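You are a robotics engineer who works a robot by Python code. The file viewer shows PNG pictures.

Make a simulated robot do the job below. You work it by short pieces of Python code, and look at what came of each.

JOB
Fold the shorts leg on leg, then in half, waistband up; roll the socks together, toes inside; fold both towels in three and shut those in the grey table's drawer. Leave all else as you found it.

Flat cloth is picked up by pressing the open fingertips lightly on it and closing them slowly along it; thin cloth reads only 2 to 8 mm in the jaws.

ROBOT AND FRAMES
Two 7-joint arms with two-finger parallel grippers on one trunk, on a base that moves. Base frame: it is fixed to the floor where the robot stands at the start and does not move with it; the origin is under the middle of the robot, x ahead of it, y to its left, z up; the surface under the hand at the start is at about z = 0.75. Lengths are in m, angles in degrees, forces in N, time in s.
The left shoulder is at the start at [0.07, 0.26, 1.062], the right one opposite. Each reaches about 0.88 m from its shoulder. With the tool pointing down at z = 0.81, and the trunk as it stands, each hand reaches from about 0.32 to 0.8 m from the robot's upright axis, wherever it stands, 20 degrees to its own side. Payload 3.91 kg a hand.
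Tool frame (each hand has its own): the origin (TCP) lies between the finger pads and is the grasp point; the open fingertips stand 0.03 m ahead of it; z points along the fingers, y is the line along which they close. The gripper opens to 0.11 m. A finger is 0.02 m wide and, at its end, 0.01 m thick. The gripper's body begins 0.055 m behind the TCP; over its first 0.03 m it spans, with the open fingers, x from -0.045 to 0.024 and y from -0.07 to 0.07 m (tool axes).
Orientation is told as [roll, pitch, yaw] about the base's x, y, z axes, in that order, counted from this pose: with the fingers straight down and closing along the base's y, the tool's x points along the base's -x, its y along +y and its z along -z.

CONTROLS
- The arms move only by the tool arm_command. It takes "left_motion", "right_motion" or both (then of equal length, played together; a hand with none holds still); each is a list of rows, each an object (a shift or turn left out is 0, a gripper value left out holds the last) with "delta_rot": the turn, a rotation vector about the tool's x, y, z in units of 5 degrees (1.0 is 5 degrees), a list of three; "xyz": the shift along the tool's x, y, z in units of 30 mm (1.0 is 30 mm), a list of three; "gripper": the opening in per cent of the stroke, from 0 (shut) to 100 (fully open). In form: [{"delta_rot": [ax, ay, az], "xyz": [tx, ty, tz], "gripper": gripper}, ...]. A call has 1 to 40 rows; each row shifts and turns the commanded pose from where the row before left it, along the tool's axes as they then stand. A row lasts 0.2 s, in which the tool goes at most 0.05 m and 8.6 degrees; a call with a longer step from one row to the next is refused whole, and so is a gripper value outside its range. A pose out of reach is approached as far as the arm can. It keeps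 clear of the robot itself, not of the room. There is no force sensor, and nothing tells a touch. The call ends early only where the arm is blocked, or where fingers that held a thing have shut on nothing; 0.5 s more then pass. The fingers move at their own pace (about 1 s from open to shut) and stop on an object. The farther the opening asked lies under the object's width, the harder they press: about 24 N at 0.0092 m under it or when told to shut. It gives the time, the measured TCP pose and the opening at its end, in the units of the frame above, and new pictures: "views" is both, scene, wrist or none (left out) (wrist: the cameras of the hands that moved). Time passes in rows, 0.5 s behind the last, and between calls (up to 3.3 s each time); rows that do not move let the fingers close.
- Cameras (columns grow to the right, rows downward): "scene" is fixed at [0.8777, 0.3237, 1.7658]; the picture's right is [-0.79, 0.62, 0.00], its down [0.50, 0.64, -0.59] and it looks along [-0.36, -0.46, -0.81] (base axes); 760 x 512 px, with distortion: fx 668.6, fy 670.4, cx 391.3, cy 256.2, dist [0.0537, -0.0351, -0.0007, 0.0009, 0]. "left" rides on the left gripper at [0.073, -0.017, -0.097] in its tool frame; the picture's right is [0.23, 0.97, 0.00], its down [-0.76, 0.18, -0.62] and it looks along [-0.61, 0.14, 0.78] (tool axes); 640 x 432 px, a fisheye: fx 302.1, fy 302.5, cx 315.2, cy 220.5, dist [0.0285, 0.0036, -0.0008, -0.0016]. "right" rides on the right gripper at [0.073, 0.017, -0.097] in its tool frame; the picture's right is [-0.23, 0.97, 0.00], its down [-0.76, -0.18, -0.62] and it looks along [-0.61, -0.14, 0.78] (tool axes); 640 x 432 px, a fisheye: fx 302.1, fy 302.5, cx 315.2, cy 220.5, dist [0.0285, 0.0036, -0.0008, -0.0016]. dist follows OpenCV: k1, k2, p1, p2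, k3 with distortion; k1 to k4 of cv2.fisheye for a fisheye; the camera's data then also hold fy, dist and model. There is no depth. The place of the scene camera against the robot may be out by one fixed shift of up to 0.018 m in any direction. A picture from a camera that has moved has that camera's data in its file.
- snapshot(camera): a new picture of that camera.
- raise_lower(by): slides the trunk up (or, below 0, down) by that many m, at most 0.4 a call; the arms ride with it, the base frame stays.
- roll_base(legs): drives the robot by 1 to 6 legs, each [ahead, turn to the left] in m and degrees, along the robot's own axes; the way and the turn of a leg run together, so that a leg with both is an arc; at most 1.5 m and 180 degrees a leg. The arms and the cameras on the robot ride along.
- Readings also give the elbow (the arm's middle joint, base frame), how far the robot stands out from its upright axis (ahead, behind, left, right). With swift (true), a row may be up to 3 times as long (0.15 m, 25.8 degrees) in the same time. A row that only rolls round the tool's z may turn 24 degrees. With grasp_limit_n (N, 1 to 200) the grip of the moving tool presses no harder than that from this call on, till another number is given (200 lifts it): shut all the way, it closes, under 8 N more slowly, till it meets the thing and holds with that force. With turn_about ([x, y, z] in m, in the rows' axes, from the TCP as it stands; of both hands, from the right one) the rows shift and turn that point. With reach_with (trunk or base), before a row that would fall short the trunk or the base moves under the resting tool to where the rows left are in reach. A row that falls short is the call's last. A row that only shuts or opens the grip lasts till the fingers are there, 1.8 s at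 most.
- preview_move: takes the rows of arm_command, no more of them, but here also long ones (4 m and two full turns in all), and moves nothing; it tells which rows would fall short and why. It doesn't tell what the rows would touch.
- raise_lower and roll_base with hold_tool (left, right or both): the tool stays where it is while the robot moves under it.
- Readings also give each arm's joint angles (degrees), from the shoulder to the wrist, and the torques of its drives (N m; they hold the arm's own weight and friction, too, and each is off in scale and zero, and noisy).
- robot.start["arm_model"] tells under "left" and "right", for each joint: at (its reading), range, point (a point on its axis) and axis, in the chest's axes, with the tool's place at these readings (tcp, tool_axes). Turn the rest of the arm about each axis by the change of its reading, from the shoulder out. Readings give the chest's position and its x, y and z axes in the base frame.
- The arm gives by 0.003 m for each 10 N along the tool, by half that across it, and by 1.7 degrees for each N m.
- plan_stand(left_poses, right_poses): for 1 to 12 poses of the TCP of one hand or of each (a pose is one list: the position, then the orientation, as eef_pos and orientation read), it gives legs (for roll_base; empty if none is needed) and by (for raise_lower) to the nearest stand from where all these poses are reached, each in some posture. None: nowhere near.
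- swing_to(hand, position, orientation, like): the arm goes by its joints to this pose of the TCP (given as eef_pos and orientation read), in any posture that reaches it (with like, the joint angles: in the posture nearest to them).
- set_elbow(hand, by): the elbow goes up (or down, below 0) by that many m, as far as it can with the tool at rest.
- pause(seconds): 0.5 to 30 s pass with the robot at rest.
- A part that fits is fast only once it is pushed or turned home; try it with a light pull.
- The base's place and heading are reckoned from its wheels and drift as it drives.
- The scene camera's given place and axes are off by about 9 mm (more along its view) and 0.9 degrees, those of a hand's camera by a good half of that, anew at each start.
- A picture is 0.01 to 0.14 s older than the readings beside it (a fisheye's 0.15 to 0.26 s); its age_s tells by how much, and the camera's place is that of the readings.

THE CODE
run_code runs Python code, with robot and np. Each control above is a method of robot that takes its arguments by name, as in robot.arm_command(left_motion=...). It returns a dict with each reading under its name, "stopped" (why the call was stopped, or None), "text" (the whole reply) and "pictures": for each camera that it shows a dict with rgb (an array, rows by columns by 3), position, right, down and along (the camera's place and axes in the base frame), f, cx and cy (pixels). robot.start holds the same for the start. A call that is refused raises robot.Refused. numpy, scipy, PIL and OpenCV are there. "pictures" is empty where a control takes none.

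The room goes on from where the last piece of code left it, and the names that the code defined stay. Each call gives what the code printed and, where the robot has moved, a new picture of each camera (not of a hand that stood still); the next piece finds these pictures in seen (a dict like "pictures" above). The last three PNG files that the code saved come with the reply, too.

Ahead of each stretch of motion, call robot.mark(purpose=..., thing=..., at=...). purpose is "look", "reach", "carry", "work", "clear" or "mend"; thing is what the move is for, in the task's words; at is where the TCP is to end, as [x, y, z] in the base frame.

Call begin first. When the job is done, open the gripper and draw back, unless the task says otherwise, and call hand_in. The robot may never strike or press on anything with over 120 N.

Request:
begin()

```text
The code runs in /workdir/runs/start0.
t: 0.0
left_eef_pos: [0.4564, -0.0296, 0.9926]
left_orientation: [-0.1, 0.1, 0.1]
left_finger_gap: 0.11
left_joint angles: [145.1, -10.7, -131.4, 97.8, -28.6, 47.1, -155.2]
left_joint torques: [15.58, 7.25, 3.66, -6.69, -0.1, 0.06, 0.26]
left_elbow: [0.297, 0.167, 1.352]
right_eef_pos: [0.4078, -0.4501, 1.0727]
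right_orientation: [0.0, 0.0, -0.2]
right_finger_gap: 0.11
right_joint angles: [-11.8, 138.8, 21.1, 109.0, -73.4, 45.3, 130.8]
right_joint torques: [10.1, 12.17, 5.52, -4.95, -0.18, 0.13, -0.12]
right_elbow: [0.158, -0.501, 1.342]
trunk travel left (down, up): [-0.572, 0.368]
robot x, y, heading: [0.0012, -0.0015, 0.1]
stands out: [0.51, 0.28, 0.33, 0.58]
chest position: [0.0002, -0.0002, 1.062]
chest axes: [[1.0, 0.0, -0.0001], [0.0, 1.0, 0.0002], [0.0001, -0.0002, 1.0]]
at 0 s; pictures: scene, right, left
```

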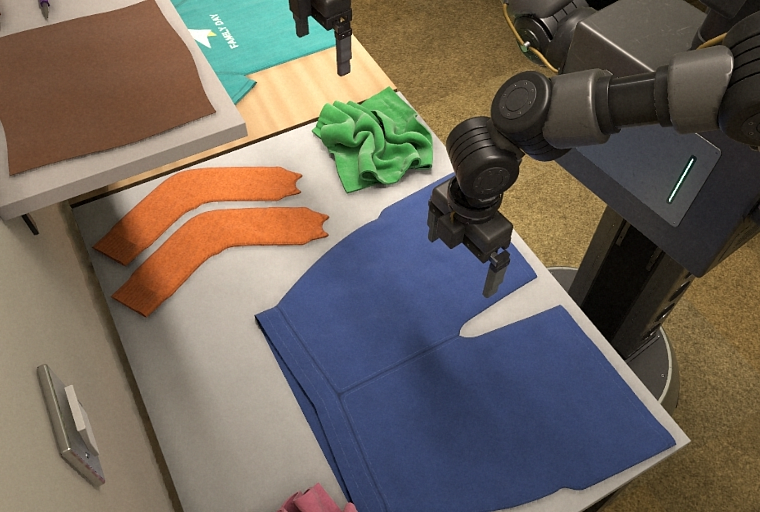

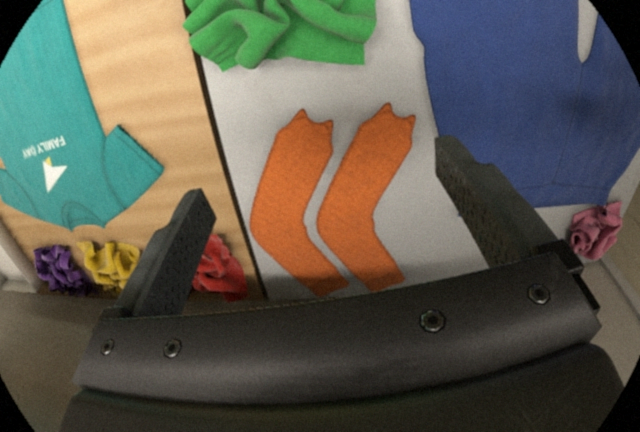

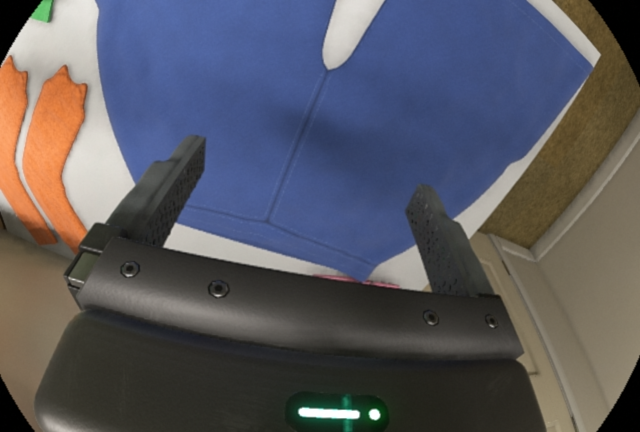

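```python
import cv2, json
from PIL import Image
s=robot.start
print(s.keys())
for k,v in s.items():
    if k not in('pictures',): print(k, v)
for c,p in s['pictures'].items():
    print(c,{k:(v if k!='rgb' else v.shape) for k,v in p.items()})
    im=Image.fromarray(p['rgb']); im.resize((im.width*2,im.height*2),Image.LANCZOS).save(f'{c}0.png')
print([m for m in dir(robot) if not m.startswith('_')])
```

```text
dict_keys(['stopped', 'text', 't', 'left_eef_pos', 'left_orientation', 'left_finger_gap', 'left_joint angles', 'left_joint torques', 'left_elbow', 'right_eef_pos', 'right_orientation', 'right_finger_gap', 'right_joint angles', 'right_joint torques', 'right_elbow', 'trunk travel left (down, up)', 'robot x, y, heading', 'stands out', 'chest position', 'chest axes', 'pictures', 'arm_model'])
stopped None
text t: 0.0
left_eef_pos: [0.4564, -0.0296, 0.9926]
left_orientation: [-0.1, 0.1, 0.1]
left_finger_gap: 0.11
left_joint angles: [145.1, -10.7, -131.4, 97.8, -28.6, 47.1, -155.2]
left_joint torques: [15.58, 7.25, 3.66, -6.69, -0.1, 0.06, 0.26]
left_elbow: [0.297, 0.167, 1.352]
right_eef_pos: [0.4078, -0.4501, 1.0727]
right_orientation: [0.0, 0.0, -0.2]
right_finger_gap: 0.11
right_joint angles: [-11.8, 138.8, 21.1, 109.0, -73.4, 45.3, 130.8]
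right_joint torques: [10.1, 12.17, 5.52, -4.95, -0.18, 0.13, -0.12]
right_elbow: [0.158, -0.501, 1.342]
trunk travel left (down, up): [-0.572, 0.368]
robot x, y, heading: [0.0012, -0.0015, 0.1]
stands out: [0.51, 0.28, 0.33, 0.58]
chest position: [0.0002, -0.0002, 1.062]
chest axes: [[1.0, 0.0, -0.0001], [0.0, 1.0, 0.0002], [0.0001, -0.0002, 1.0]]
t 0.0
left_eef_pos [0.4564, -0.0296, 0.9926]
left_orientation [-0.1, 0.1, 0.1]
left_finger_gap 0.11
left_joint angles [145.1, -10.7, -131.4, 97.8, -28.6, 47.1, -155.2]
left_joint torques [15.58, 7.25, 3.66, -6.69, -0.1, 0.06, 0.26]
left_elbow [0.297, 0.167, 1.352]
right_eef_pos [0.4078, -0.4501, 1.0727]
right_orientation [0.0, 0.0, -0.2]
right_finger_gap 0.11
right_joint angles [-11.8, 138.8, 21.1, 109.0, -73.4, 45.3, 130.8]
right_joint torques [10.1, 12.17, 5.52, -4.95, -0.18, 0.13, -0.12]
right_elbow [0.158, -0.501, 1.342]
trunk travel left (down, up) [-0.572, 0.368]
robot x, y, heading [0.0012, -0.0015, 0.1]
stands out [0.51, 0.28, 0.33, 0.58]
chest position [0.0002, -0.0002, 1.062]
chest axes [[1.0, 0.0, -0.0001], [0.0, 1.0, 0.0002], [0.0001, -0.0002, 1.0]]
arm_model {'left': {'at': [145.08, -10.67, -131.45, 97.81, -28.56, 47.06, -155.2], 'range': [[-66.0, 170.0], [-23.0, 147.0], [-147.0, 147.0], [2.0, 144.0], [-84.0, 84.0], [-115.0, 115.0], [-172.0, 172.0]], 'point': [[0.0699, 0.188, 0.0], [0.0699, 0.2604, 0.0], [0.1337, 0.2394, 0.0915], [0.2971, 0.1676, 0.2897], [0.4051, -0.0048, 0.1737], [0.4565, -0.0287, 0.1209], [0.4564, -0.0288, 0.0659]], 'axis': [[0.0, -1.0, 0.0002], [-0.82, 0.0001, 0.5723], [-0.5624, 0.185, -0.8059], [0.6848, 0.6504, -0.3286], [-0.6202, 0.2834, -0.7315], [0.4186, 0.9082, -0.0031], [0.002, 0.0024, 1.0]], 'slides': [False, False, False, False, False, False, False], 'tcp': [0.4561, -0.0291, -0.0691], 'tool_axes':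 [[-1.0, -0.0009, 0.002], [-0.0009, 1.0, -0.0024], [-0.002, -0.0024, -1.0]]}, 'right': {'at': [-11.82, 138.83, 21.12, 108.99, -73.42, 45.27, 130.81], 'range': [[-66.0, 170.0], [-23.0, 147.0], [-147.0, 147.0], [2.0, 144.0], [-84.0, 84.0], [-115.0, 115.0], [-172.0, 172.0]], 'point': [[0.0699, -0.1875, 0.0001], [0.0699, -0.2599, 0.0001], [0.0874, -0.3346, 0.0838], [0.158, -0.5005, 0.2803], [0.3716, -0.4078, 0.2557], [0.4075, -0.4496, 0.2011], [0.4075, -0.4496, 0.1461]], 'axis': [[0.0, -1.0, 0.0002], [-0.9788, 0.0, 0.2048], [0.1542, -0.6581, 0.737], [-0.227, 0.7024, 0.6747], [0.4587, -0.534, 0.7102], [0.7586, 0.6515, -0.0001], [-0.0002, 0.0001, -1.0]], 'slides': [False, False, False, False, False, False, False], 'tcp': [0.4074, -0.4496, 0.0111], 'tool_axes': [[-1.0, 0.0026, 0.0002], [0.0026, 1.0, 0.0001], [-0.0002, 0.0001, -1.0]]}}
scene {'position': array([0.8777, 0.3237, 1.7658]), 'right': array([-0.7865,  0.6176,  0.    ]), 'down': array([ 0.4988,  0.6353, -0.5895]), 'along': array([-0.3641, -0.4637, -0.8077]), 'f': 668.6, 'cx': 391.3, 'cy': 256.2, 'fy': 670.4, 'dist': array([ 0.0537, -0.0351, -0.0007,  0.0009,  0.    ]), 'model': 'radial', 'age_s': 0.079, 'rgb': (512, 760, 3)}
right {'position': array([ 0.3345, -0.4329,  1.1716]), 'right': array([ 0.2287,  0.9735, -0.0016]), 'down': array([ 0.7626, -0.1781,  0.6218]), 'along': array([ 0.6051, -0.1434, -0.7832]), 'f': 302.1, 'cx': 315.2, 'cy': 220.5, 'fy': 302.5, 'dist': array([ 0.0285,  0.0036, -0.0008, -0.0016]), 'model': 'fisheye', 'age_s': 0.223, 'rgb': (432, 640, 3)}
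left {'position': array([ 0.3836, -0.0463,  1.0897]), 'right': array([-0.2291,  0.9734, -0.0029]), 'down': array([0.7636, 0.1816, 0.6195]), 'along': array([ 0.6036,  0.1397, -0.7849]), 'f': 302.1, 'cx': 315.2, 'cy': 220.5, 'fy': 302.5, 'dist': array([ 0.0285,  0.0036, -0.0008, -0.0016]), 'model': 'fisheye', 'age_s': 0.219, 'rgb': (432, 640, 3)}
['Refused', 'start']
at 0 s; pictures: scene0.png, right0.png, left0.png
```

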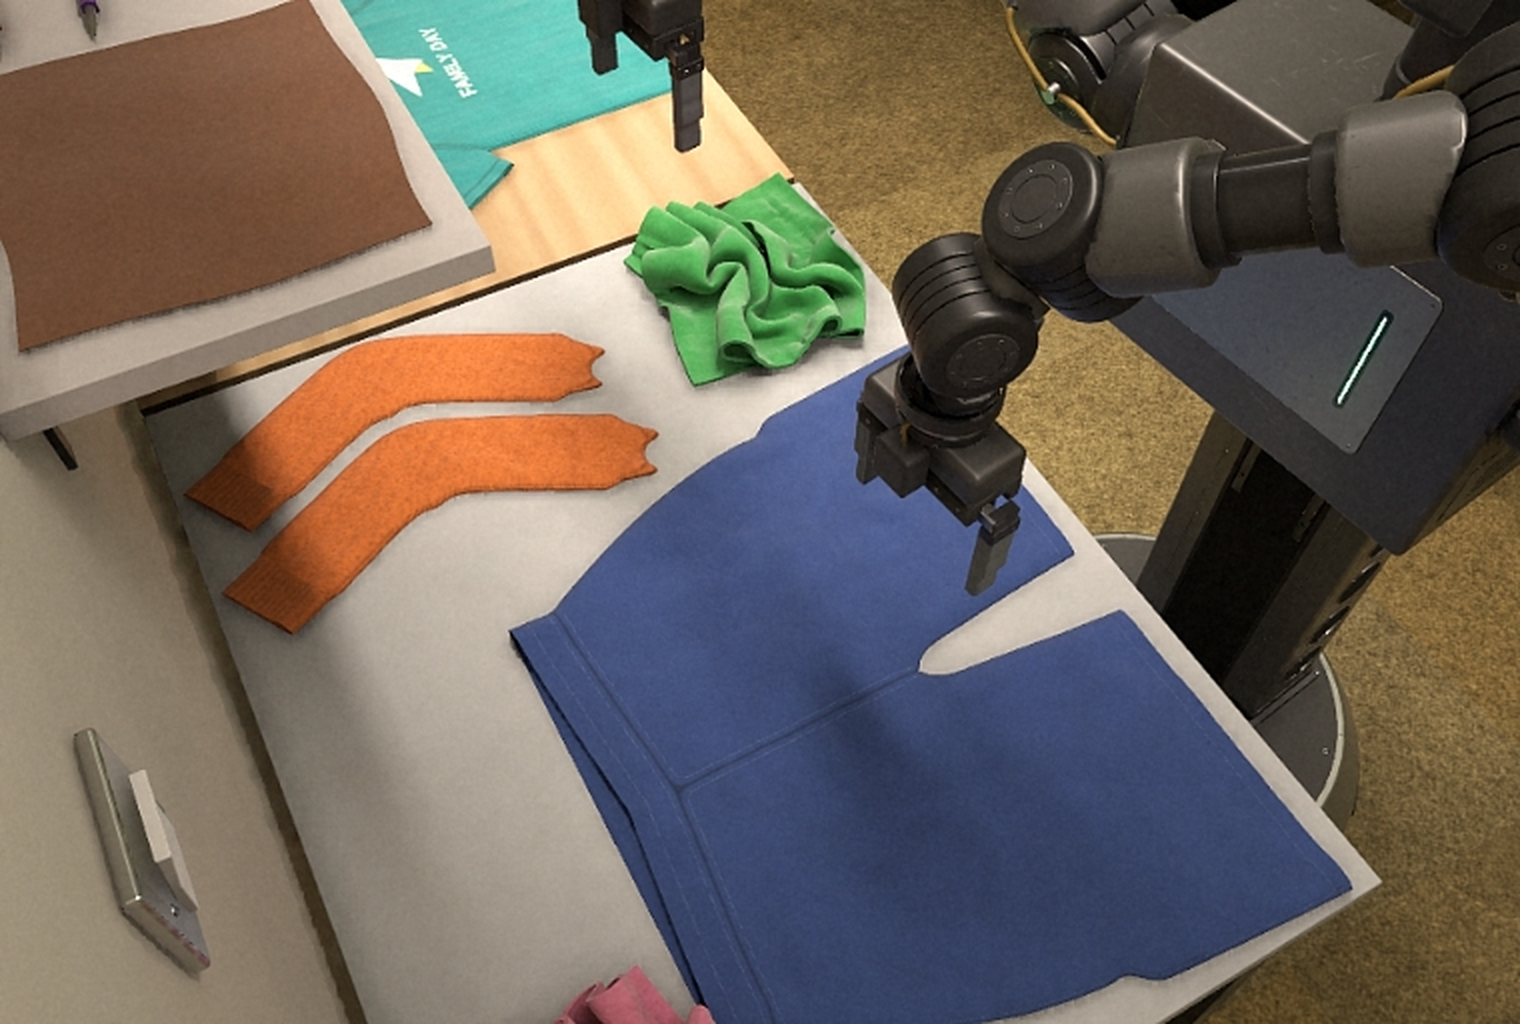

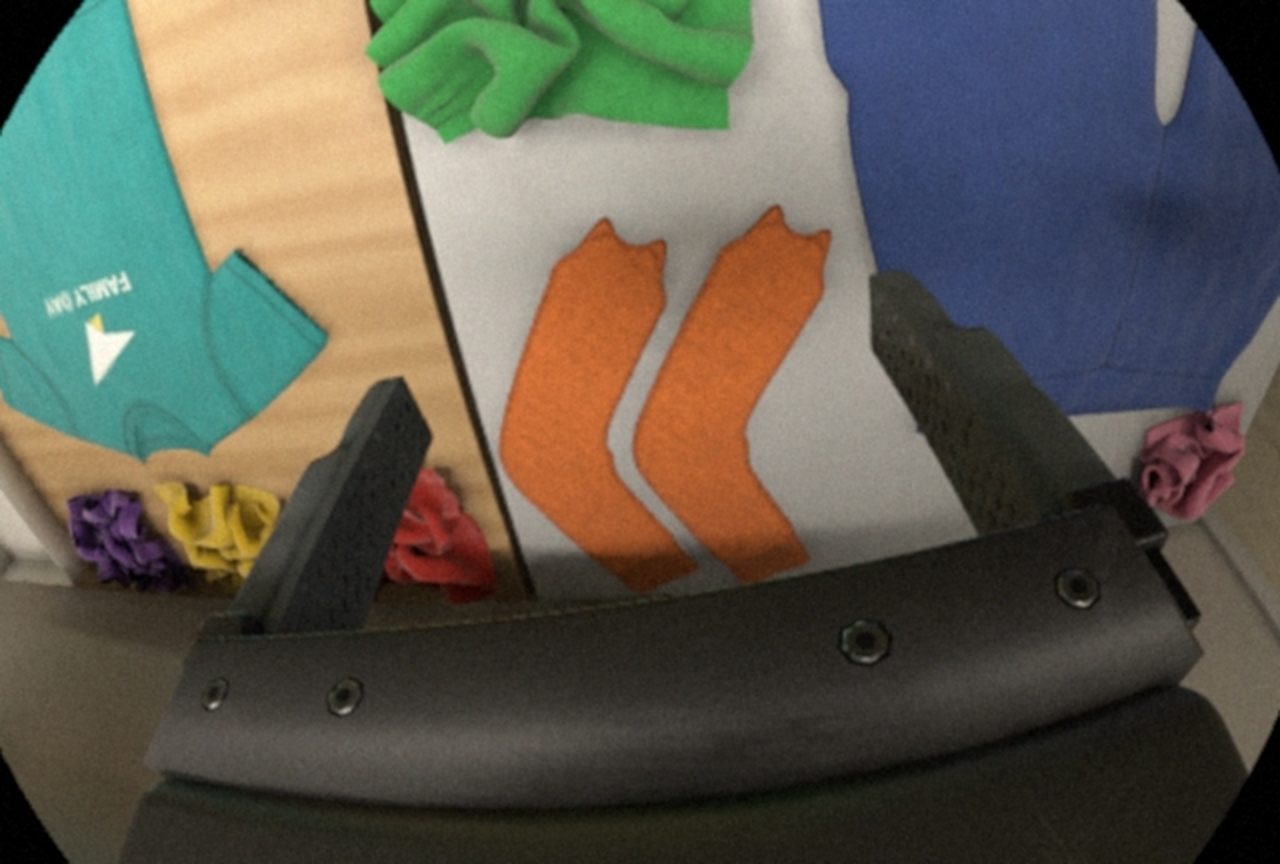

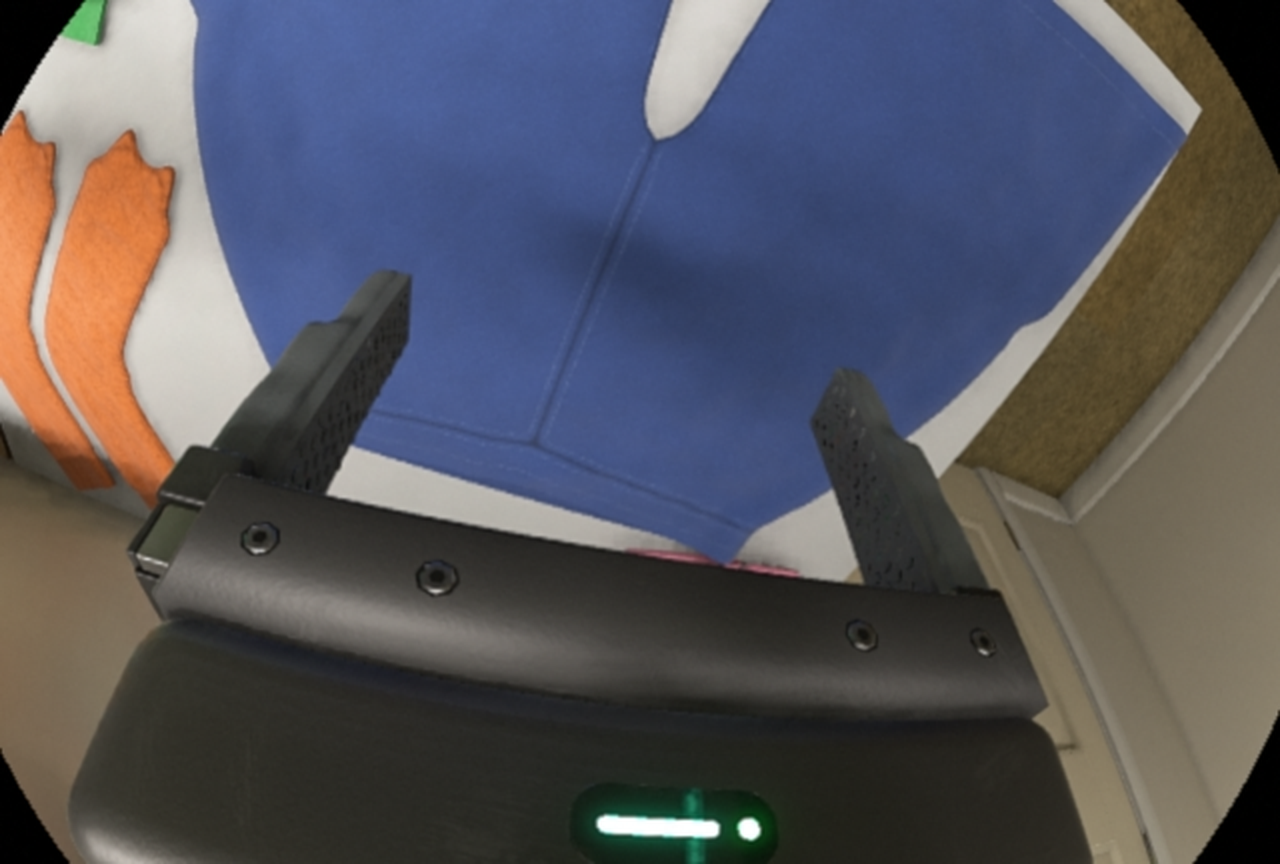

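```python
lib = r'''
import numpy as np, cv2
from PIL import Image, ImageDraw
from scipy.spatial.transform import Rotation as Rot, Slerp
def Kof(p): return np.array([[p['f'],0,p['cx']],[0,p.get('fy',p['f']),p['cy']],[0,0,1.]])
def Rof(p): return np.array([p['right'],p['down'],p['along']],float)
def proj(p,P):
    P=np.atleast_2d(np.asarray(P,float)); c=(P-np.asarray(p['position']))@Rof(p).T
    d=np.asarray(p['dist'],float)
    if p['model']=='fisheye':
        r=np.hypot(c[:,0],c[:,1]); th=np.arctan2(r,c[:,2])
        td=th*(1+d[0]*th**2+d[1]*th**4+d[2]*th**6+d[3]*th**8)
        s=td/np.maximum(r,1e-9); x=c[:,0]*s; y=c[:,1]*s
        bad=th>1.45
    else:
        x=c[:,0]/c[:,2]; y=c[:,1]/c[:,2]; r2=x*x+y*y
        k=1+d[0]*r2+d[1]*r2**2+d[4]*r2**3
        bad=(c[:,2]<=0)|(r2>1.0)
        x,y=x*k+2*d[2]*x*y+d[3]*(r2+2*x*x), y*k+d[2]*(r2+2*y*y)+2*d[3]*x*y
    uv=np.stack([p['f']*x+p['cx'],p['fy']*y+p['cy']],1); uv[bad]=-1e4
    return uv
def ray(p,uv):
    uv=np.atleast_2d(np.asarray(uv,float)); d=np.asarray(p['dist'],float)
    if p['model']=='fisheye':
        x=(uv[:,0]-p['cx'])/p['f']; y=(uv[:,1]-p['cy'])/p['fy']; td=np.hypot(x,y); th=td.copy()
        for _ in range(20): th=td/(1+d[0]*th**2+d[1]*th**4+d[2]*th**6+d[3]*th**8)
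        s=np.sin(th)/np.maximum(td,1e-9); c=np.stack([x*s,y*s,np.cos(th)],1)
    else:
        n=cv2.undistortPoints(uv.reshape(-1,1,2),Kof(p),d).reshape(-1,2); c=np.c_[n,np.ones(len(n))]
        c/=np.linalg.norm(c,axis=1)[:,None]
    return c@Rof(p)
def onz(p,uv,z=0.75):
    r=ray(p,uv); o=np.asarray(p['position']); t=(z-o[2])/r[:,2]; return o+r*t[:,None]
def tri(obs):
    A=np.zeros((3,3)); b=np.zeros(3)
    for p,uv in obs:
        r=ray(p,uv)[0]; M=np.eye(3)-np.outer(r,r); A+=M; b+=M@np.asarray(p['position'])
    X=np.linalg.solve(A,b)
    return X,[np.round(proj(p,X)[0]-uv,1).tolist() for p,uv in obs]
def ortho(p,xr=(0.15,1.0),yr=(-0.75,0.45),z=0.75,res=0.001,grid=0.1,name=None,pts=None):
    # picture: up=+x, left=+y
    xs=np.arange(xr[1],xr[0],-res); ys=np.arange(yr[1],yr[0],-res)
    Y,X=np.meshgrid(ys,xs); P=np.stack([X.ravel(),Y.ravel(),np.full(X.size,z)],1)
    uv=proj(p,P).astype(np.float32)
    im=cv2.remap(p['rgb'],uv[:,0].reshape(X.shape),uv[:,1].reshape(X.shape),cv2.INTER_CUBIC)
    if grid:
        ov=im.copy()
        for x in np.arange(np.ceil(xr[0]/grid-1e-6)*grid,xr[1],grid):
            r=int(round((xr[1]-x)/res)); cv2.line(ov,(0,r),(im.shape[1],r),(255,255,0),1)
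        for y in np.arange(np.ceil(yr[0]/grid-1e-6)*grid,yr[1],grid):
            c=int(round((yr[1]-y)/res)); cv2.line(ov,(c,0),(c,im.shape[0]),(255,255,0),1)
        im=cv2.addWeighted(im,0.65,ov,0.35,0)
        for x in np.arange(np.ceil(xr[0]/grid-1e-6)*grid,xr[1],grid):
            r=int(round((xr[1]-x)/res)); cv2.putText(im,'%.2f'%x,(2,r-2),0,0.45,(255,255,0),1,cv2.LINE_AA)
        for y in np.arange(np.ceil(yr[0]/grid-1e-6)*grid,yr[1],grid):
            c=int(round((yr[1]-y)/res)); cv2.putText(im,'%.2f'%y,(c+2,12),0,0.45,(255,255,0),1,cv2.LINE_AA)
    if pts is not None:
        for q in pts: cv2.circle(im,(int(round((yr[1]-q[1])/res)),int(round((xr[1]-q[0])/res))),4,(255,0,0),1)
    if name: Image.fromarray(im).save(name)
    return im
def crop(p,box,sc=4,name='crop.png'):
    im=Image.fromarray(p['rgb'] if isinstance(p,dict) else p).crop(box); im=im.resize((int(im.width*sc),int(im.height*sc)),Image.BICUBIC)
    if name: im.save(name)
    return im
'''
open('lib.py','w').write(lib); exec(lib)
P0=robot.start['pictures']
ortho(P0['scene'],xr=(0.1,1.05),yr=(-1.0,0.45),name='o_s.png')
ortho(P0['right'],xr=(0.1,1.05),yr=(-1.3,0.45),res=0.00125,name='o_r.png')
ortho(P0['left'],xr=(0.1,1.05),yr=(-1.0,0.45),name='o_l.png');
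```

```text
at 0 s; pictures: o_s.png, o_r.png, o_l.png
```

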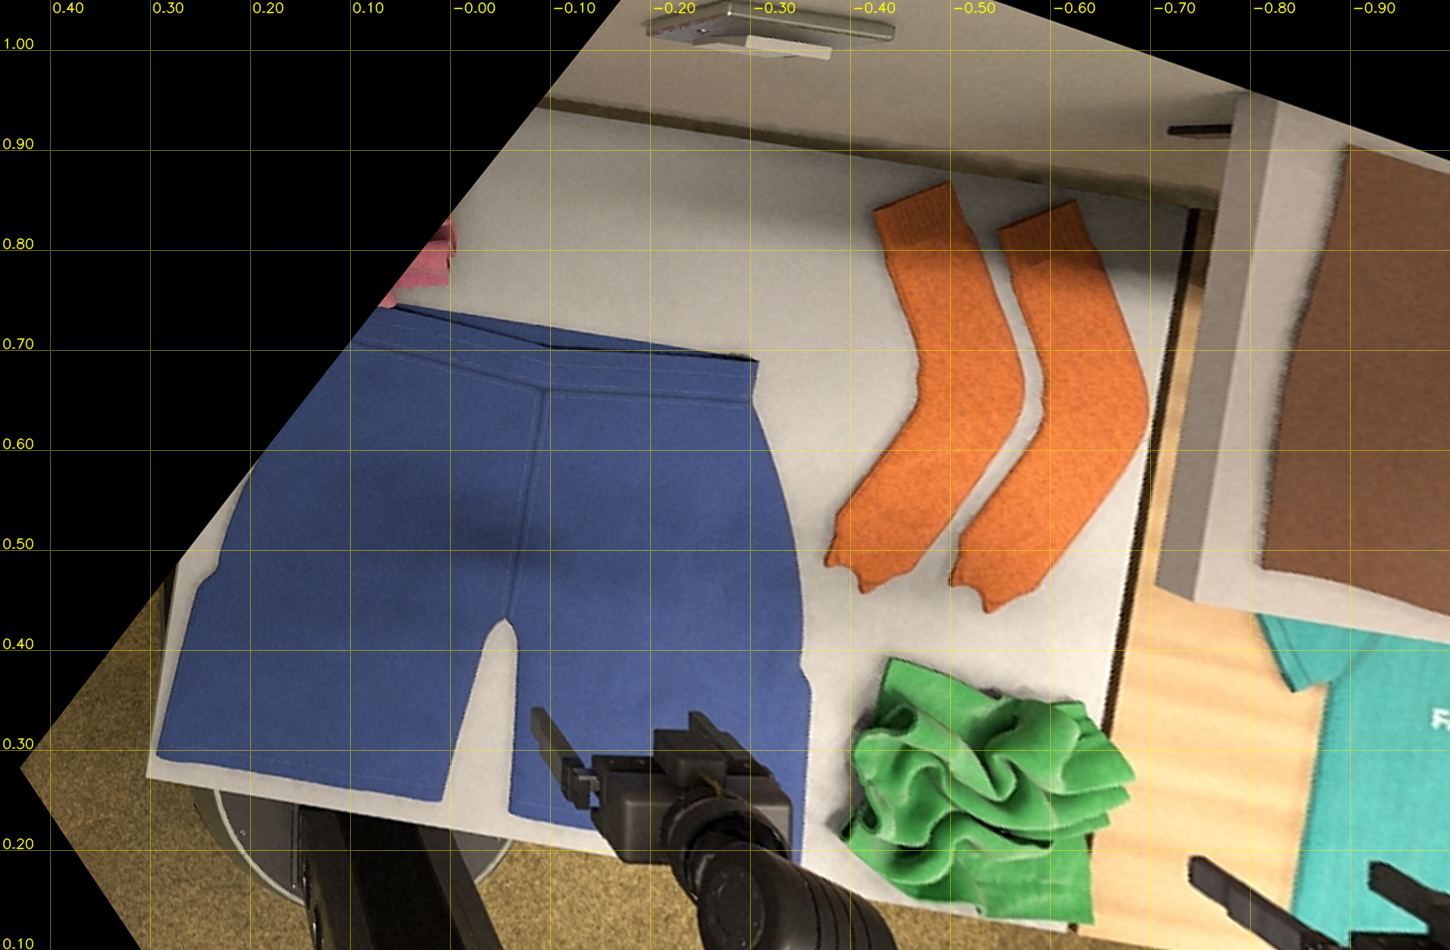

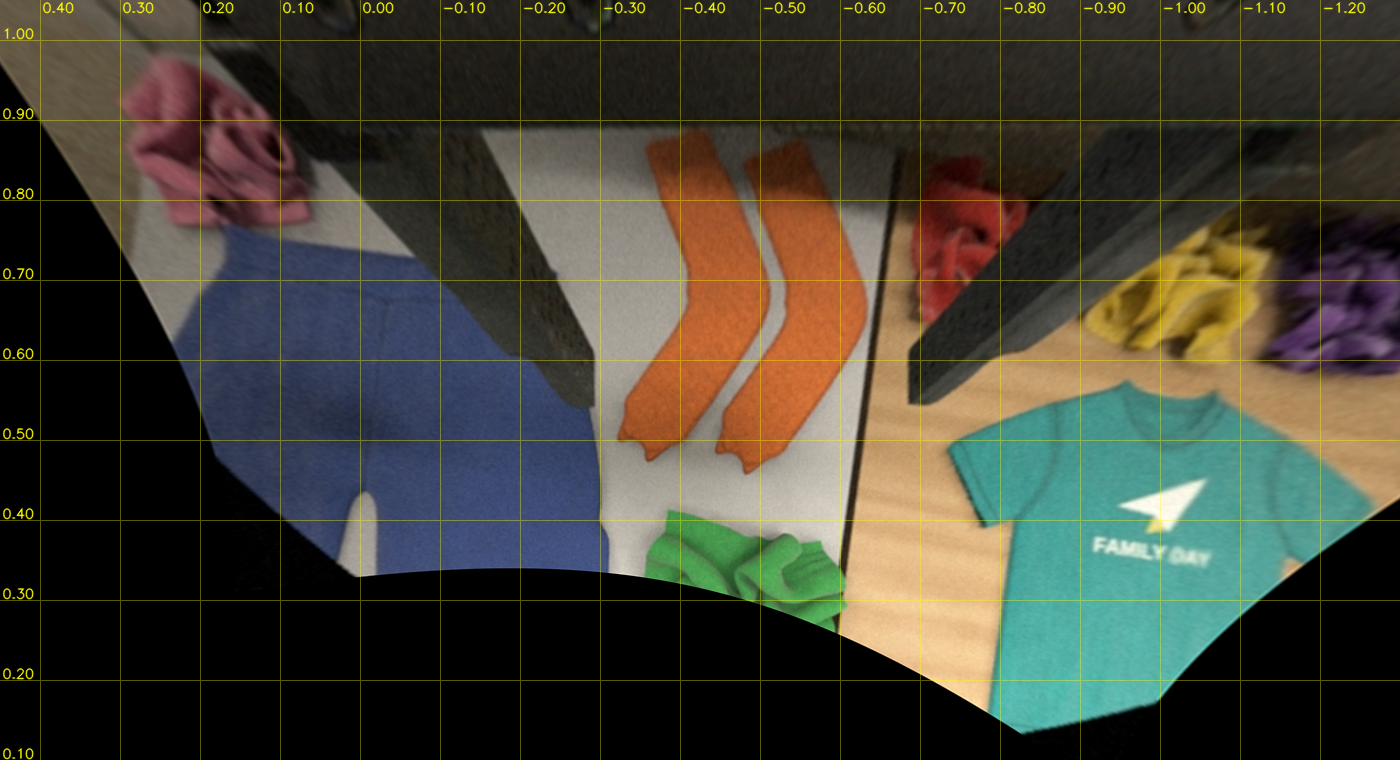

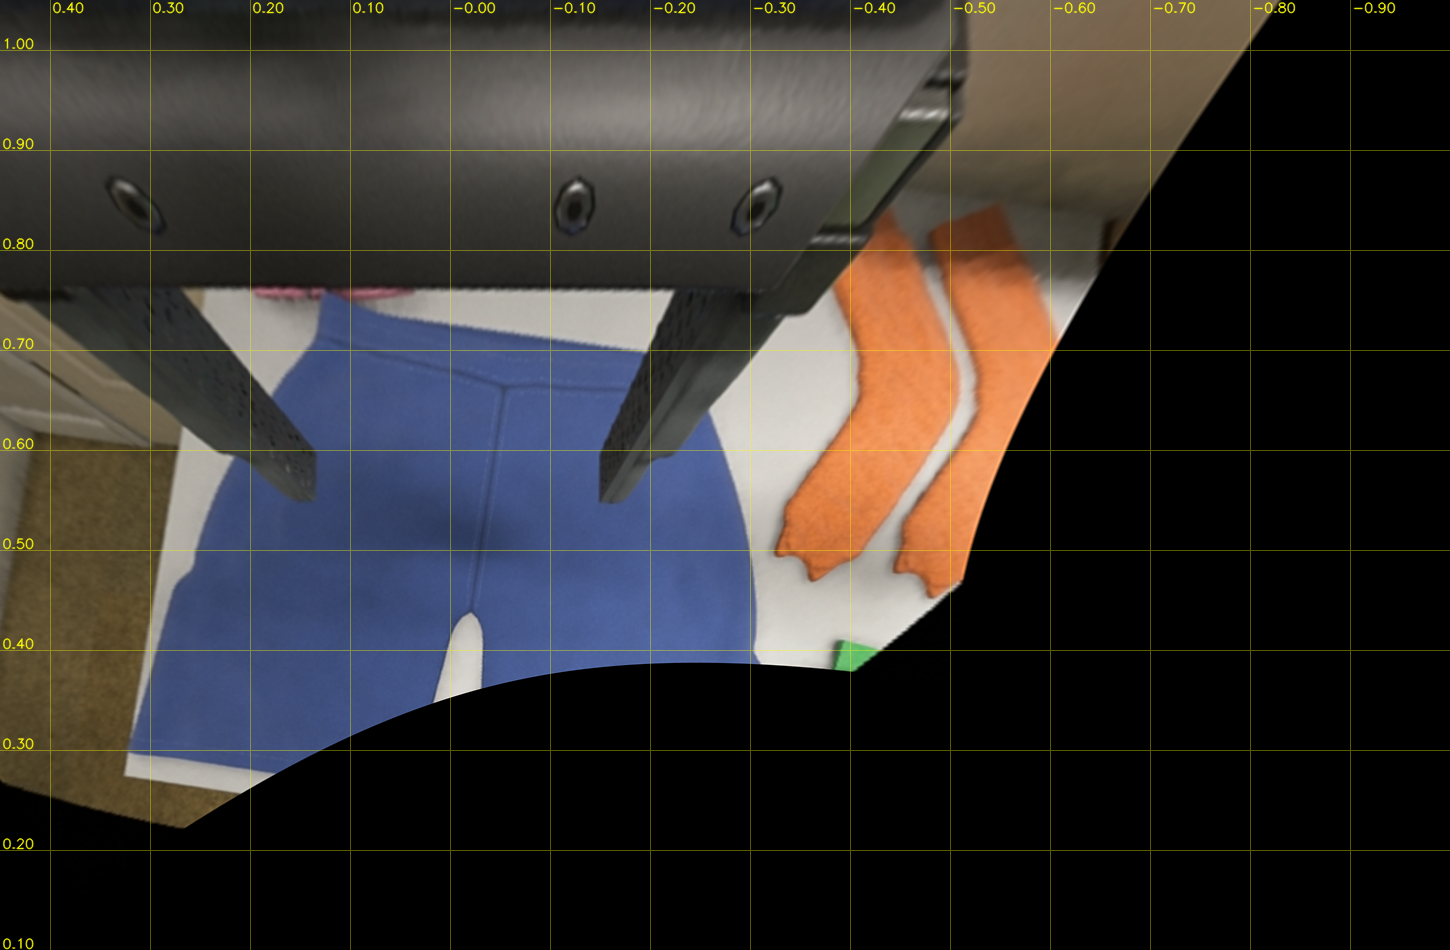

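```python
import time
def sheet(p,uvs,r=14,sc=8,name='sheet.png',cols=6):
    tiles=[]
    img=cv2.copyMakeBorder(p['rgb'],40,40,40,40,cv2.BORDER_CONSTANT)
    for i,(u,v) in enumerate(uvs):
        M=np.array([[sc,0,-(u+40-r)*sc],[0,sc,-(v+40-r)*sc]],float)
        t=cv2.warpAffine(img,M,(2*r*sc,2*r*sc),flags=cv2.INTER_CUBIC)
        c=r*sc
        cv2.drawMarker(t,(c,c),(255,255,0),cv2.MARKER_CROSS,10,1)
        cv2.putText(t,f'{i}:{u:.1f},{v:.1f}',(2,14),0,0.5,(255,255,0),1,cv2.LINE_AA)
        tiles.append(t)
    while len(tiles)%cols: tiles.append(np.zeros_like(tiles[0]))
    Image.fromarray(np.vstack([np.hstack(tiles[i:i+cols]) for i in range(0,len(tiles),cols)])).save(name)
S={'tA1':(328.5,234.5),'tA2':(328.5,215.5),'tB1':(301,192),'tB2':(302,175),'crotch':(459.5,335),'T':(341,395),'green':(347,192),'hemL':(675.5,443),'tabL':(690,440.5),'cA1':(146,316),'cA2':(111,296),'cB1':(125,265),'cB2':(92.5,247),'notchR':(380,215),'tabBR':(71.5,207)}
Lp={'tA1':(86.5,84.5),'tA2':(64,65),'tB1':(26.5,71.5),'tB2':(10,55.5),'crotch':(327.5,70),'T':(268.5,221),'green':(50,22),'hemL':(592.5,68),'tabL':(600,54.5),'cB1':(56.5,243)}
Rp={'tA1':(415,115),'tA2':(388,102),'tB1':(332,120),'tB2':(302.5,108.5),'crotch':(583,62),'T':(556,182),'green':(364,64),'cA1':(404.5,280),'cB1':(348,284),'cB2':(320,296)}
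sheet(P0['scene'],S.values(),name='a.png');sheet(P0['left'],Lp.values(),name='b.png');sheet(P0['right'],Rp.values(),name='c.png')
```

```text
at 0 s; pictures: a.png, b.png, c.png
```

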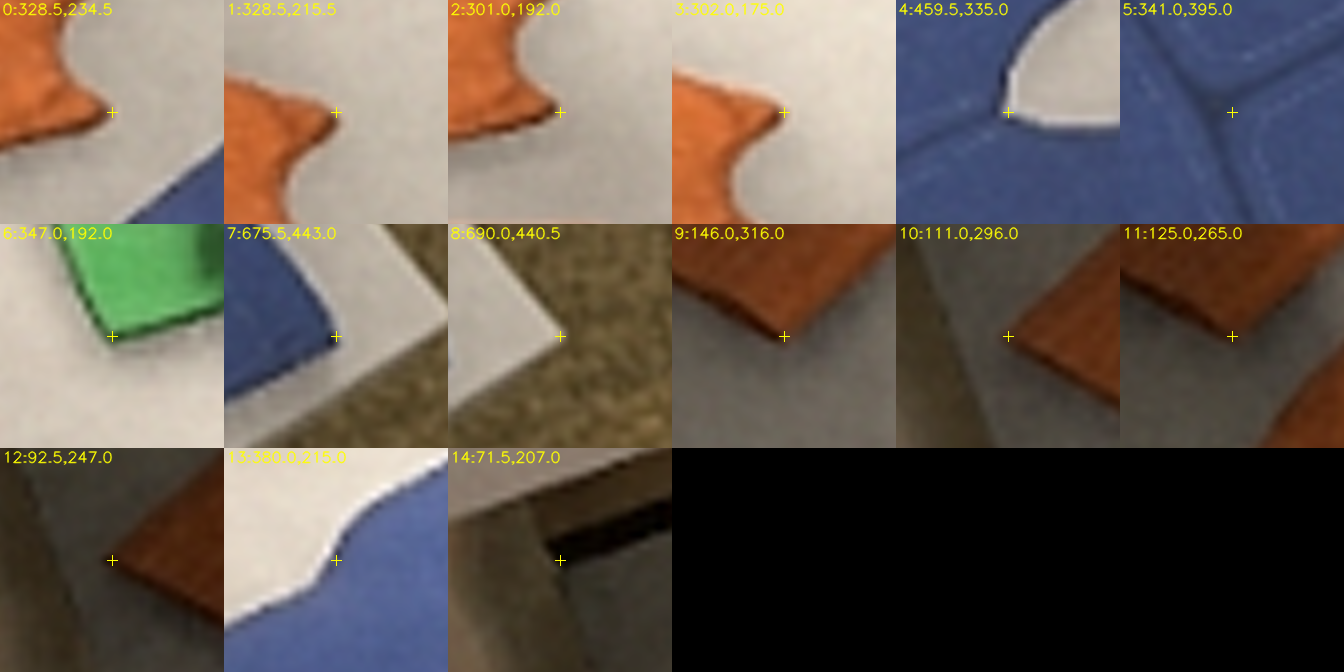

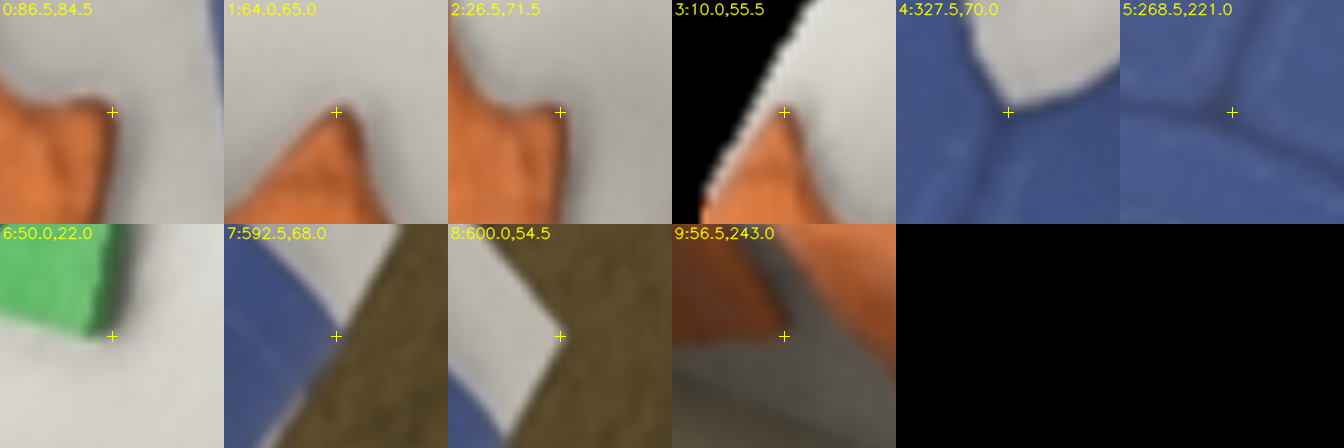

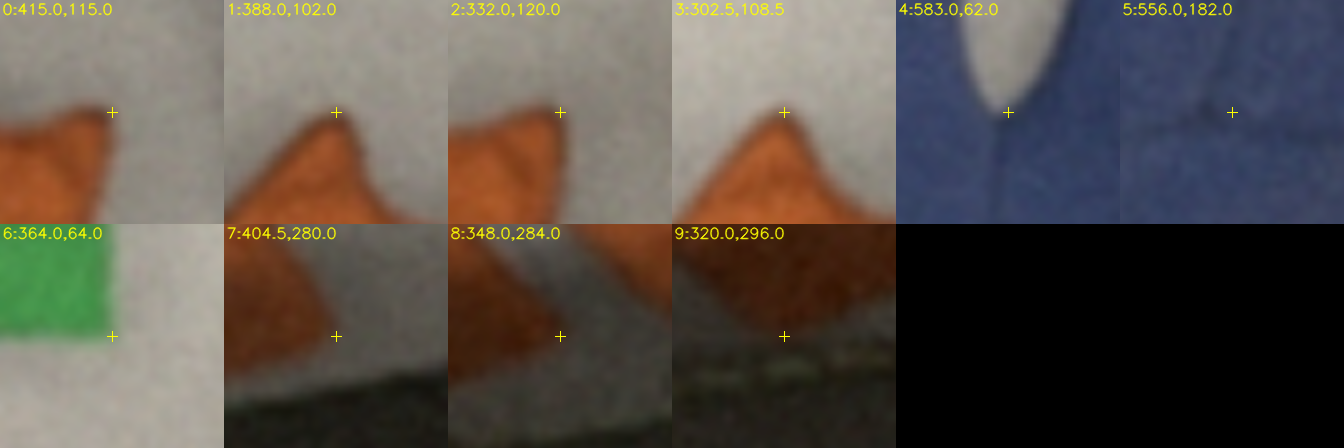

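```python
from scipy.optimize import least_squares
S={'tA1':(327.5,234.5),'tA2':(328.5,216),'tB1':(300.5,191.3),'tB2':(301.5,175),'crotch':(459.3,336),'T':(339.5,394.5),'green':(347,192),'hemL':(675.5,443.5),'tabL':(690,440.5),'cA1':(146,316),'cA2':(111.5,296.3),'cB1':(125,265),'cB2':(93,247)}
Lp={'tA1':(86.3,83.3),'tA2':(64.7,64.3),'tB1':(26.5,70.5),'tB2':(10,55),'crotch':(327.7,69.8),'T':(267.3,221.3),'green':(48.3,22),'hemL':(593,67.5),'tabL':(600.7,54.5),'cB1':(57,242.5)}
Rp={'tA1':(414.5,114.7),'tA2':(388,102.3),'tB1':(331.7,119.7),'tB2':(302.3,108.7),'crotch':(582,62.7),'T':(553.5,183),'green':(363.7,64),'cA1':(404.5,280),'cB1':(348.5,283.5),'cB2':(319.5,296)}
def corr(p,c):
    q=dict(p); R=Rof(p); 
    q['position']=np.asarray(p['position'])+c[3:6]@R
    R2=Rot.from_rotvec(c[:3]).as_matrix()@R
    q['right'],q['down'],q['along']=R2
    return q
names=list(S)
def res(x):
    cs={'scene':x[0:6],'left':x[6:12],'right':x[12:18]}; zt=x[18]; pts=x[19:].reshape(-1,3)
    r=[]
    for c,D in(('scene',S),('left',Lp),('right',Rp)):
        q=corr(P0[c],cs[c])
        for n,uv in D.items(): r+=list((proj(q,pts[names.index(n)])[0]-uv)/0.7)
    r+=list(x[0:3]/np.radians(0.6))+list(x[3:6]/0.011)
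    for o in(6,12): r+=list(x[o:o+3]/np.radians(0.35))+list(x[o+3:o+6]/0.003)
    for n,p in zip(names,pts): r.append((p[2]-zt-(0 if n=='tabL' else 0.005))/(0.0005 if n=='tabL' else 0.003))
    return np.array(r)
x0=np.r_[np.zeros(18),0.75,np.concatenate([onz(P0['scene'],S[n])[0] for n in names])]
sol=least_squares(res,x0); x=sol.x
cov=np.linalg.inv(sol.jac.T@sol.jac)
print('cost',sol.cost,'zt',x[18],np.sqrt(cov[18,18]))
for i,c in enumerate(['scene','left','right']): print(c,np.degrees(x[6*i:6*i+3]).round(2),x[6*i+3:6*i+6].round(4))
for n,p in zip(names,x[19:].reshape(-1,3)): print(n,p.round(4))
CC={'scene':x[0:6].copy(),'left':x[6:12].copy(),'right':x[12:18].copy()}
def C(pics,c): return corr(pics[c],CC[c])
ZT=x[18]
ortho(C(P0,'scene'),xr=(0.1,1.05),yr=(-1.0,0.45),z=ZT+0.003,name='o_s.png')
ortho(C(P0,'right'),xr=(0.1,1.05),yr=(-1.3,0.45),z=ZT+0.003,res=0.00125,name='o_r.png');
```

```text
cost 18.034071257436107 zt 0.7501642858816376 0.004345729709420372
scene [ 0.68 -0.59  1.17] [0.0032 0.0144 0.0031]
left [0.22 0.16 0.26] [ 0.0011  0.0021 -0.0058]
right [-0.39  0.7  -0.17] [-0.0009 -0.0015  0.0053]
tA1 [ 0.4957 -0.33    0.7527]
tA2 [ 0.4698 -0.3662  0.7536]
tB1 [ 0.4788 -0.4492  0.754 ]
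tB2 [ 0.4535 -0.4853  0.7542]
crotch [ 0.4383 -0.0204  0.7517]
T [ 0.6629 -0.0531  0.7566]
green [ 0.4096 -0.3909  0.7576]
hemL [0.2976 0.3195 0.7557]
tabL [0.2725 0.3297 0.7502]
cA1 [ 0.8431 -0.3678  0.7579]
cA2 [ 0.8721 -0.4406  0.7552]
cB1 [ 0.8261 -0.4864  0.7563]
cB2 [ 0.8544 -0.5565  0.7565]
at 0 s; pictures: o_s.png, o_r.png
```

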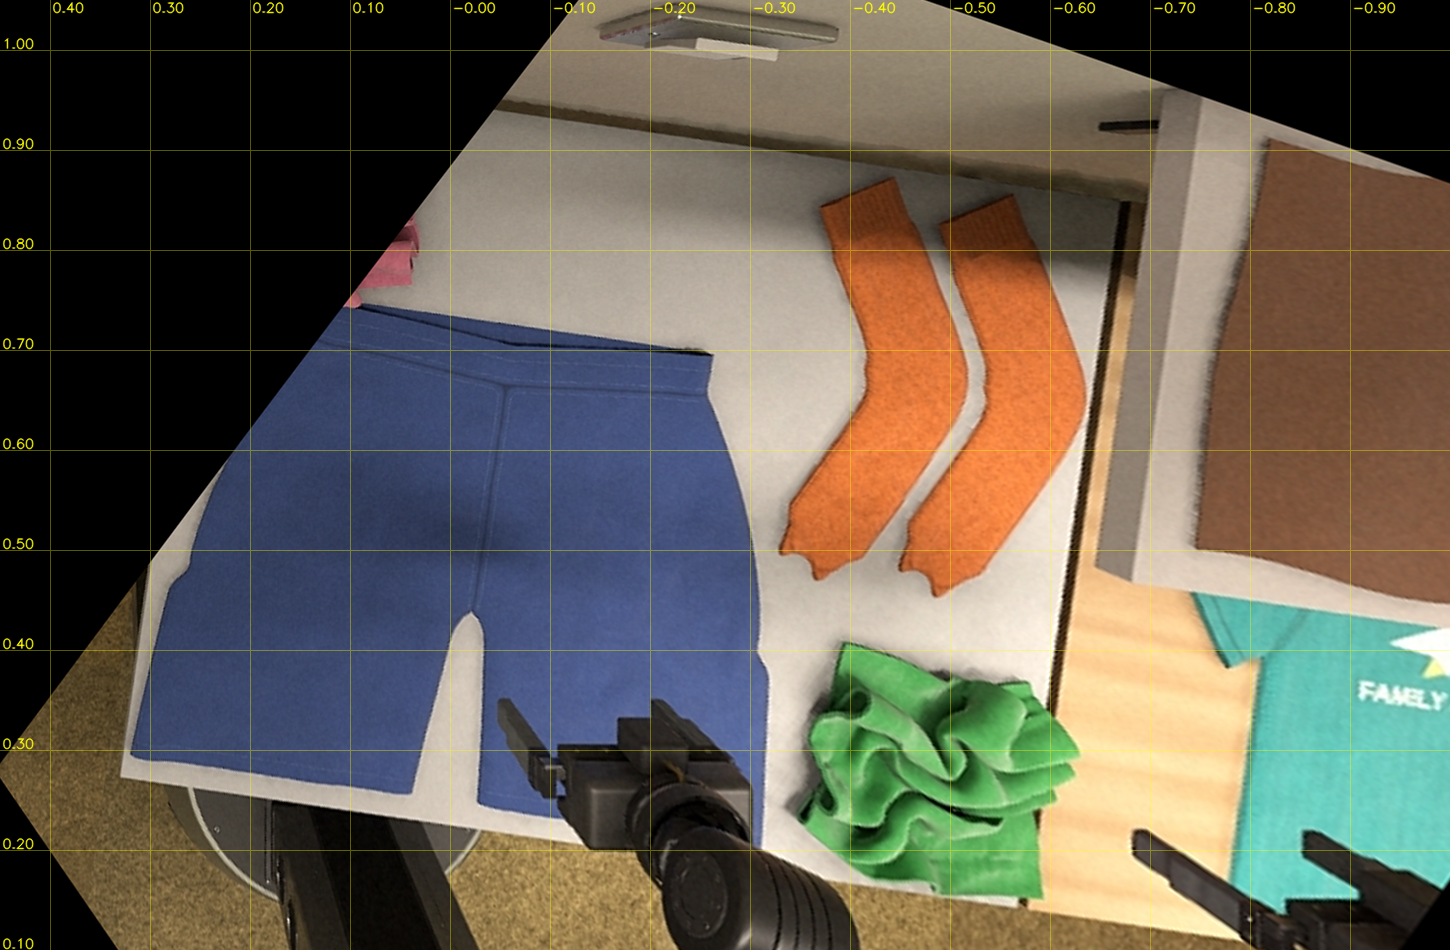

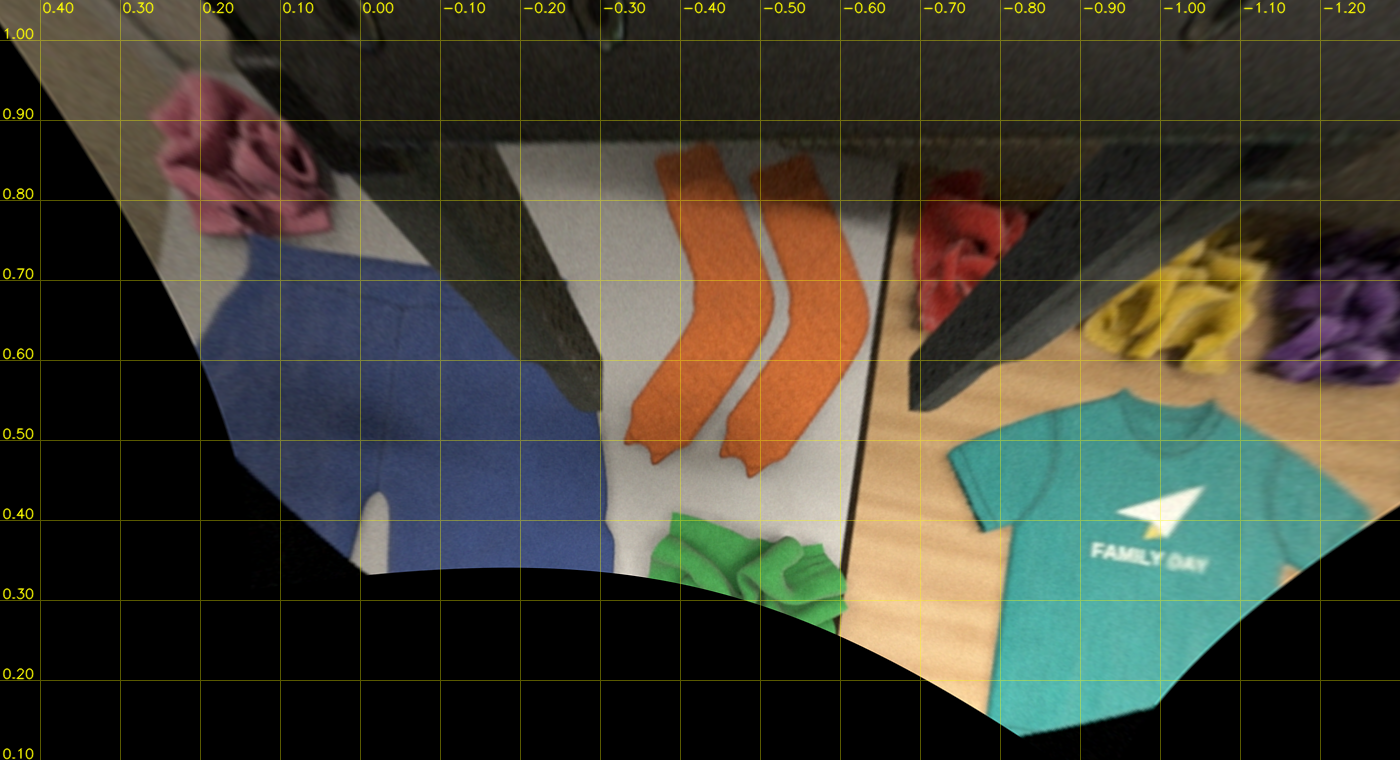

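```python
lib2=r'''
R0=np.diag([-1.,1,-1])
def Rrpy(o): return Rot.from_euler('xyz',o,degrees=True).as_matrix()@R0
def rpy(R): return Rot.from_matrix(R@R0).as_euler('xyz',degrees=True)
def rz(a): return Rot.from_euler('z',a,degrees=True).as_matrix()
def rax(ax,a):
    ax=np.asarray(ax,float); return Rot.from_rotvec(ax/np.linalg.norm(ax)*np.radians(a)).as_matrix()
def Rt(yaw,tilt=0,toward=0):
    # fingers lean by tilt so that the tips point toward the compass angle 'toward'
    t=np.radians(toward); return rax([np.sin(t),-np.cos(t),0],tilt)@rz(yaw)@R0
def ang(Ra,Rb): return np.degrees(Rot.from_matrix(Ra.T@Rb).magnitude())
def torows(start,poses):
    p,R=start; rows=[]
    for q in poses:
        p2,R2=np.asarray(q[0],float),q[1]
        r={'xyz':(R.T@(p2-p)/0.03).tolist(),'delta_rot':(np.degrees(Rot.from_matrix(R.T@R2).as_rotvec())/5).tolist()}
        if len(q)>2 and q[2] is not None: r['gripper']=float(np.clip(q[2]/0.11*100,0,100))
        rows.append(r); p,R=p2,R2
    return rows
def meas(r,h): return np.array(r[h+'_eef_pos'],float),Rrpy(r[h+'_orientation'])
AM=robot.start['arm_model']
def fk(h,q):
    m=AM[h]; R=np.eye(3); t=np.zeros(3); pts=[]; axs=[]
    for i in range(7):
        a=np.array(m['axis'][i]); c=np.array(m['point'][i])
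        pts.append(R@c+t); axs.append(R@a)
        Ri=rax(a,q[i]-m['at'][i]); t=t+R@(c-Ri@c); R=R@Ri
    return R@np.array(m['tcp'])+t, R@np.array(m['tool_axes']).T, np.array(pts), np.array(axs)
'''
open('lib2.py','w').write(lib2); exec(lib2)
last=robot.start
TA=-8.0
EU=rz(TA)[:,0]; EV=rz(TA)[:,1]; TO=np.array([0.2725,0.3297,0])
def T(u,v,z=0.75): return TO+u*EU+v*EV+np.array([0,0,z])
def toT(p): d=np.asarray(p)-TO; return np.stack([d@EU,d@EV,d[...,2]],-1)
def orthoT(p,ur=(-0.1,0.8),vr=(-1.0,0.1),z=0.753,res=0.001,grid=0.05,name=None,pts=None):
    q=dict(p); q['position']=toT(p['position']); 
    for k in('right','down','along'): q[k]=rz(-TA)@np.asarray(p[k])
    return ortho(q,ur,vr,z,res,grid,name,pts)
orthoT(C(P0,'scene'),name='o_s.png',res=0.0008)
r=robot.preview_move(left_motion=torows(meas(last,'left'),[(T(0.05,-0.61,0.78),Rt(0))]),right_motion=torows(meas(last,'right'),[(T(0.46,-0.5,0.78),Rt(0))]))
print(r)
```

```text
{'stopped': None, 'text': "left hand would fall short: row 1 (row 1: the arm would meet the robot's body; short by 0.22 m and 0.0 degrees; no clear posture reaches the last pose from here; with reach_with the robot looks for a place from which the rows are in reach)\nright hand would fall short: row 1 (row 1: joint 1, 2 at its end (1 is at the shoulder); short by 0.15 m and 0.0 degrees; another posture of the arm reaches the last pose; with reach_with the robot looks for a place from which the rows are in reach)", 'left hand would fall short': "row 1 (row 1: the arm would meet the robot's body; short by 0.22 m and 0.0 degrees; no clear posture reaches the last pose from here; with reach_with the robot looks for a place from which the rows are in reach)", 'right hand would fall short': 'row 1 (row 1: joint 1, 2 at its end (1 is at the shoulder); short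 by 0.15 m and 0.0 degrees; another posture of the arm reaches the last pose; with reach_with the robot looks for a place from which the rows are in reach)', 'pictures': {}}
at 0 s; pictures: scene, o_s.png
```

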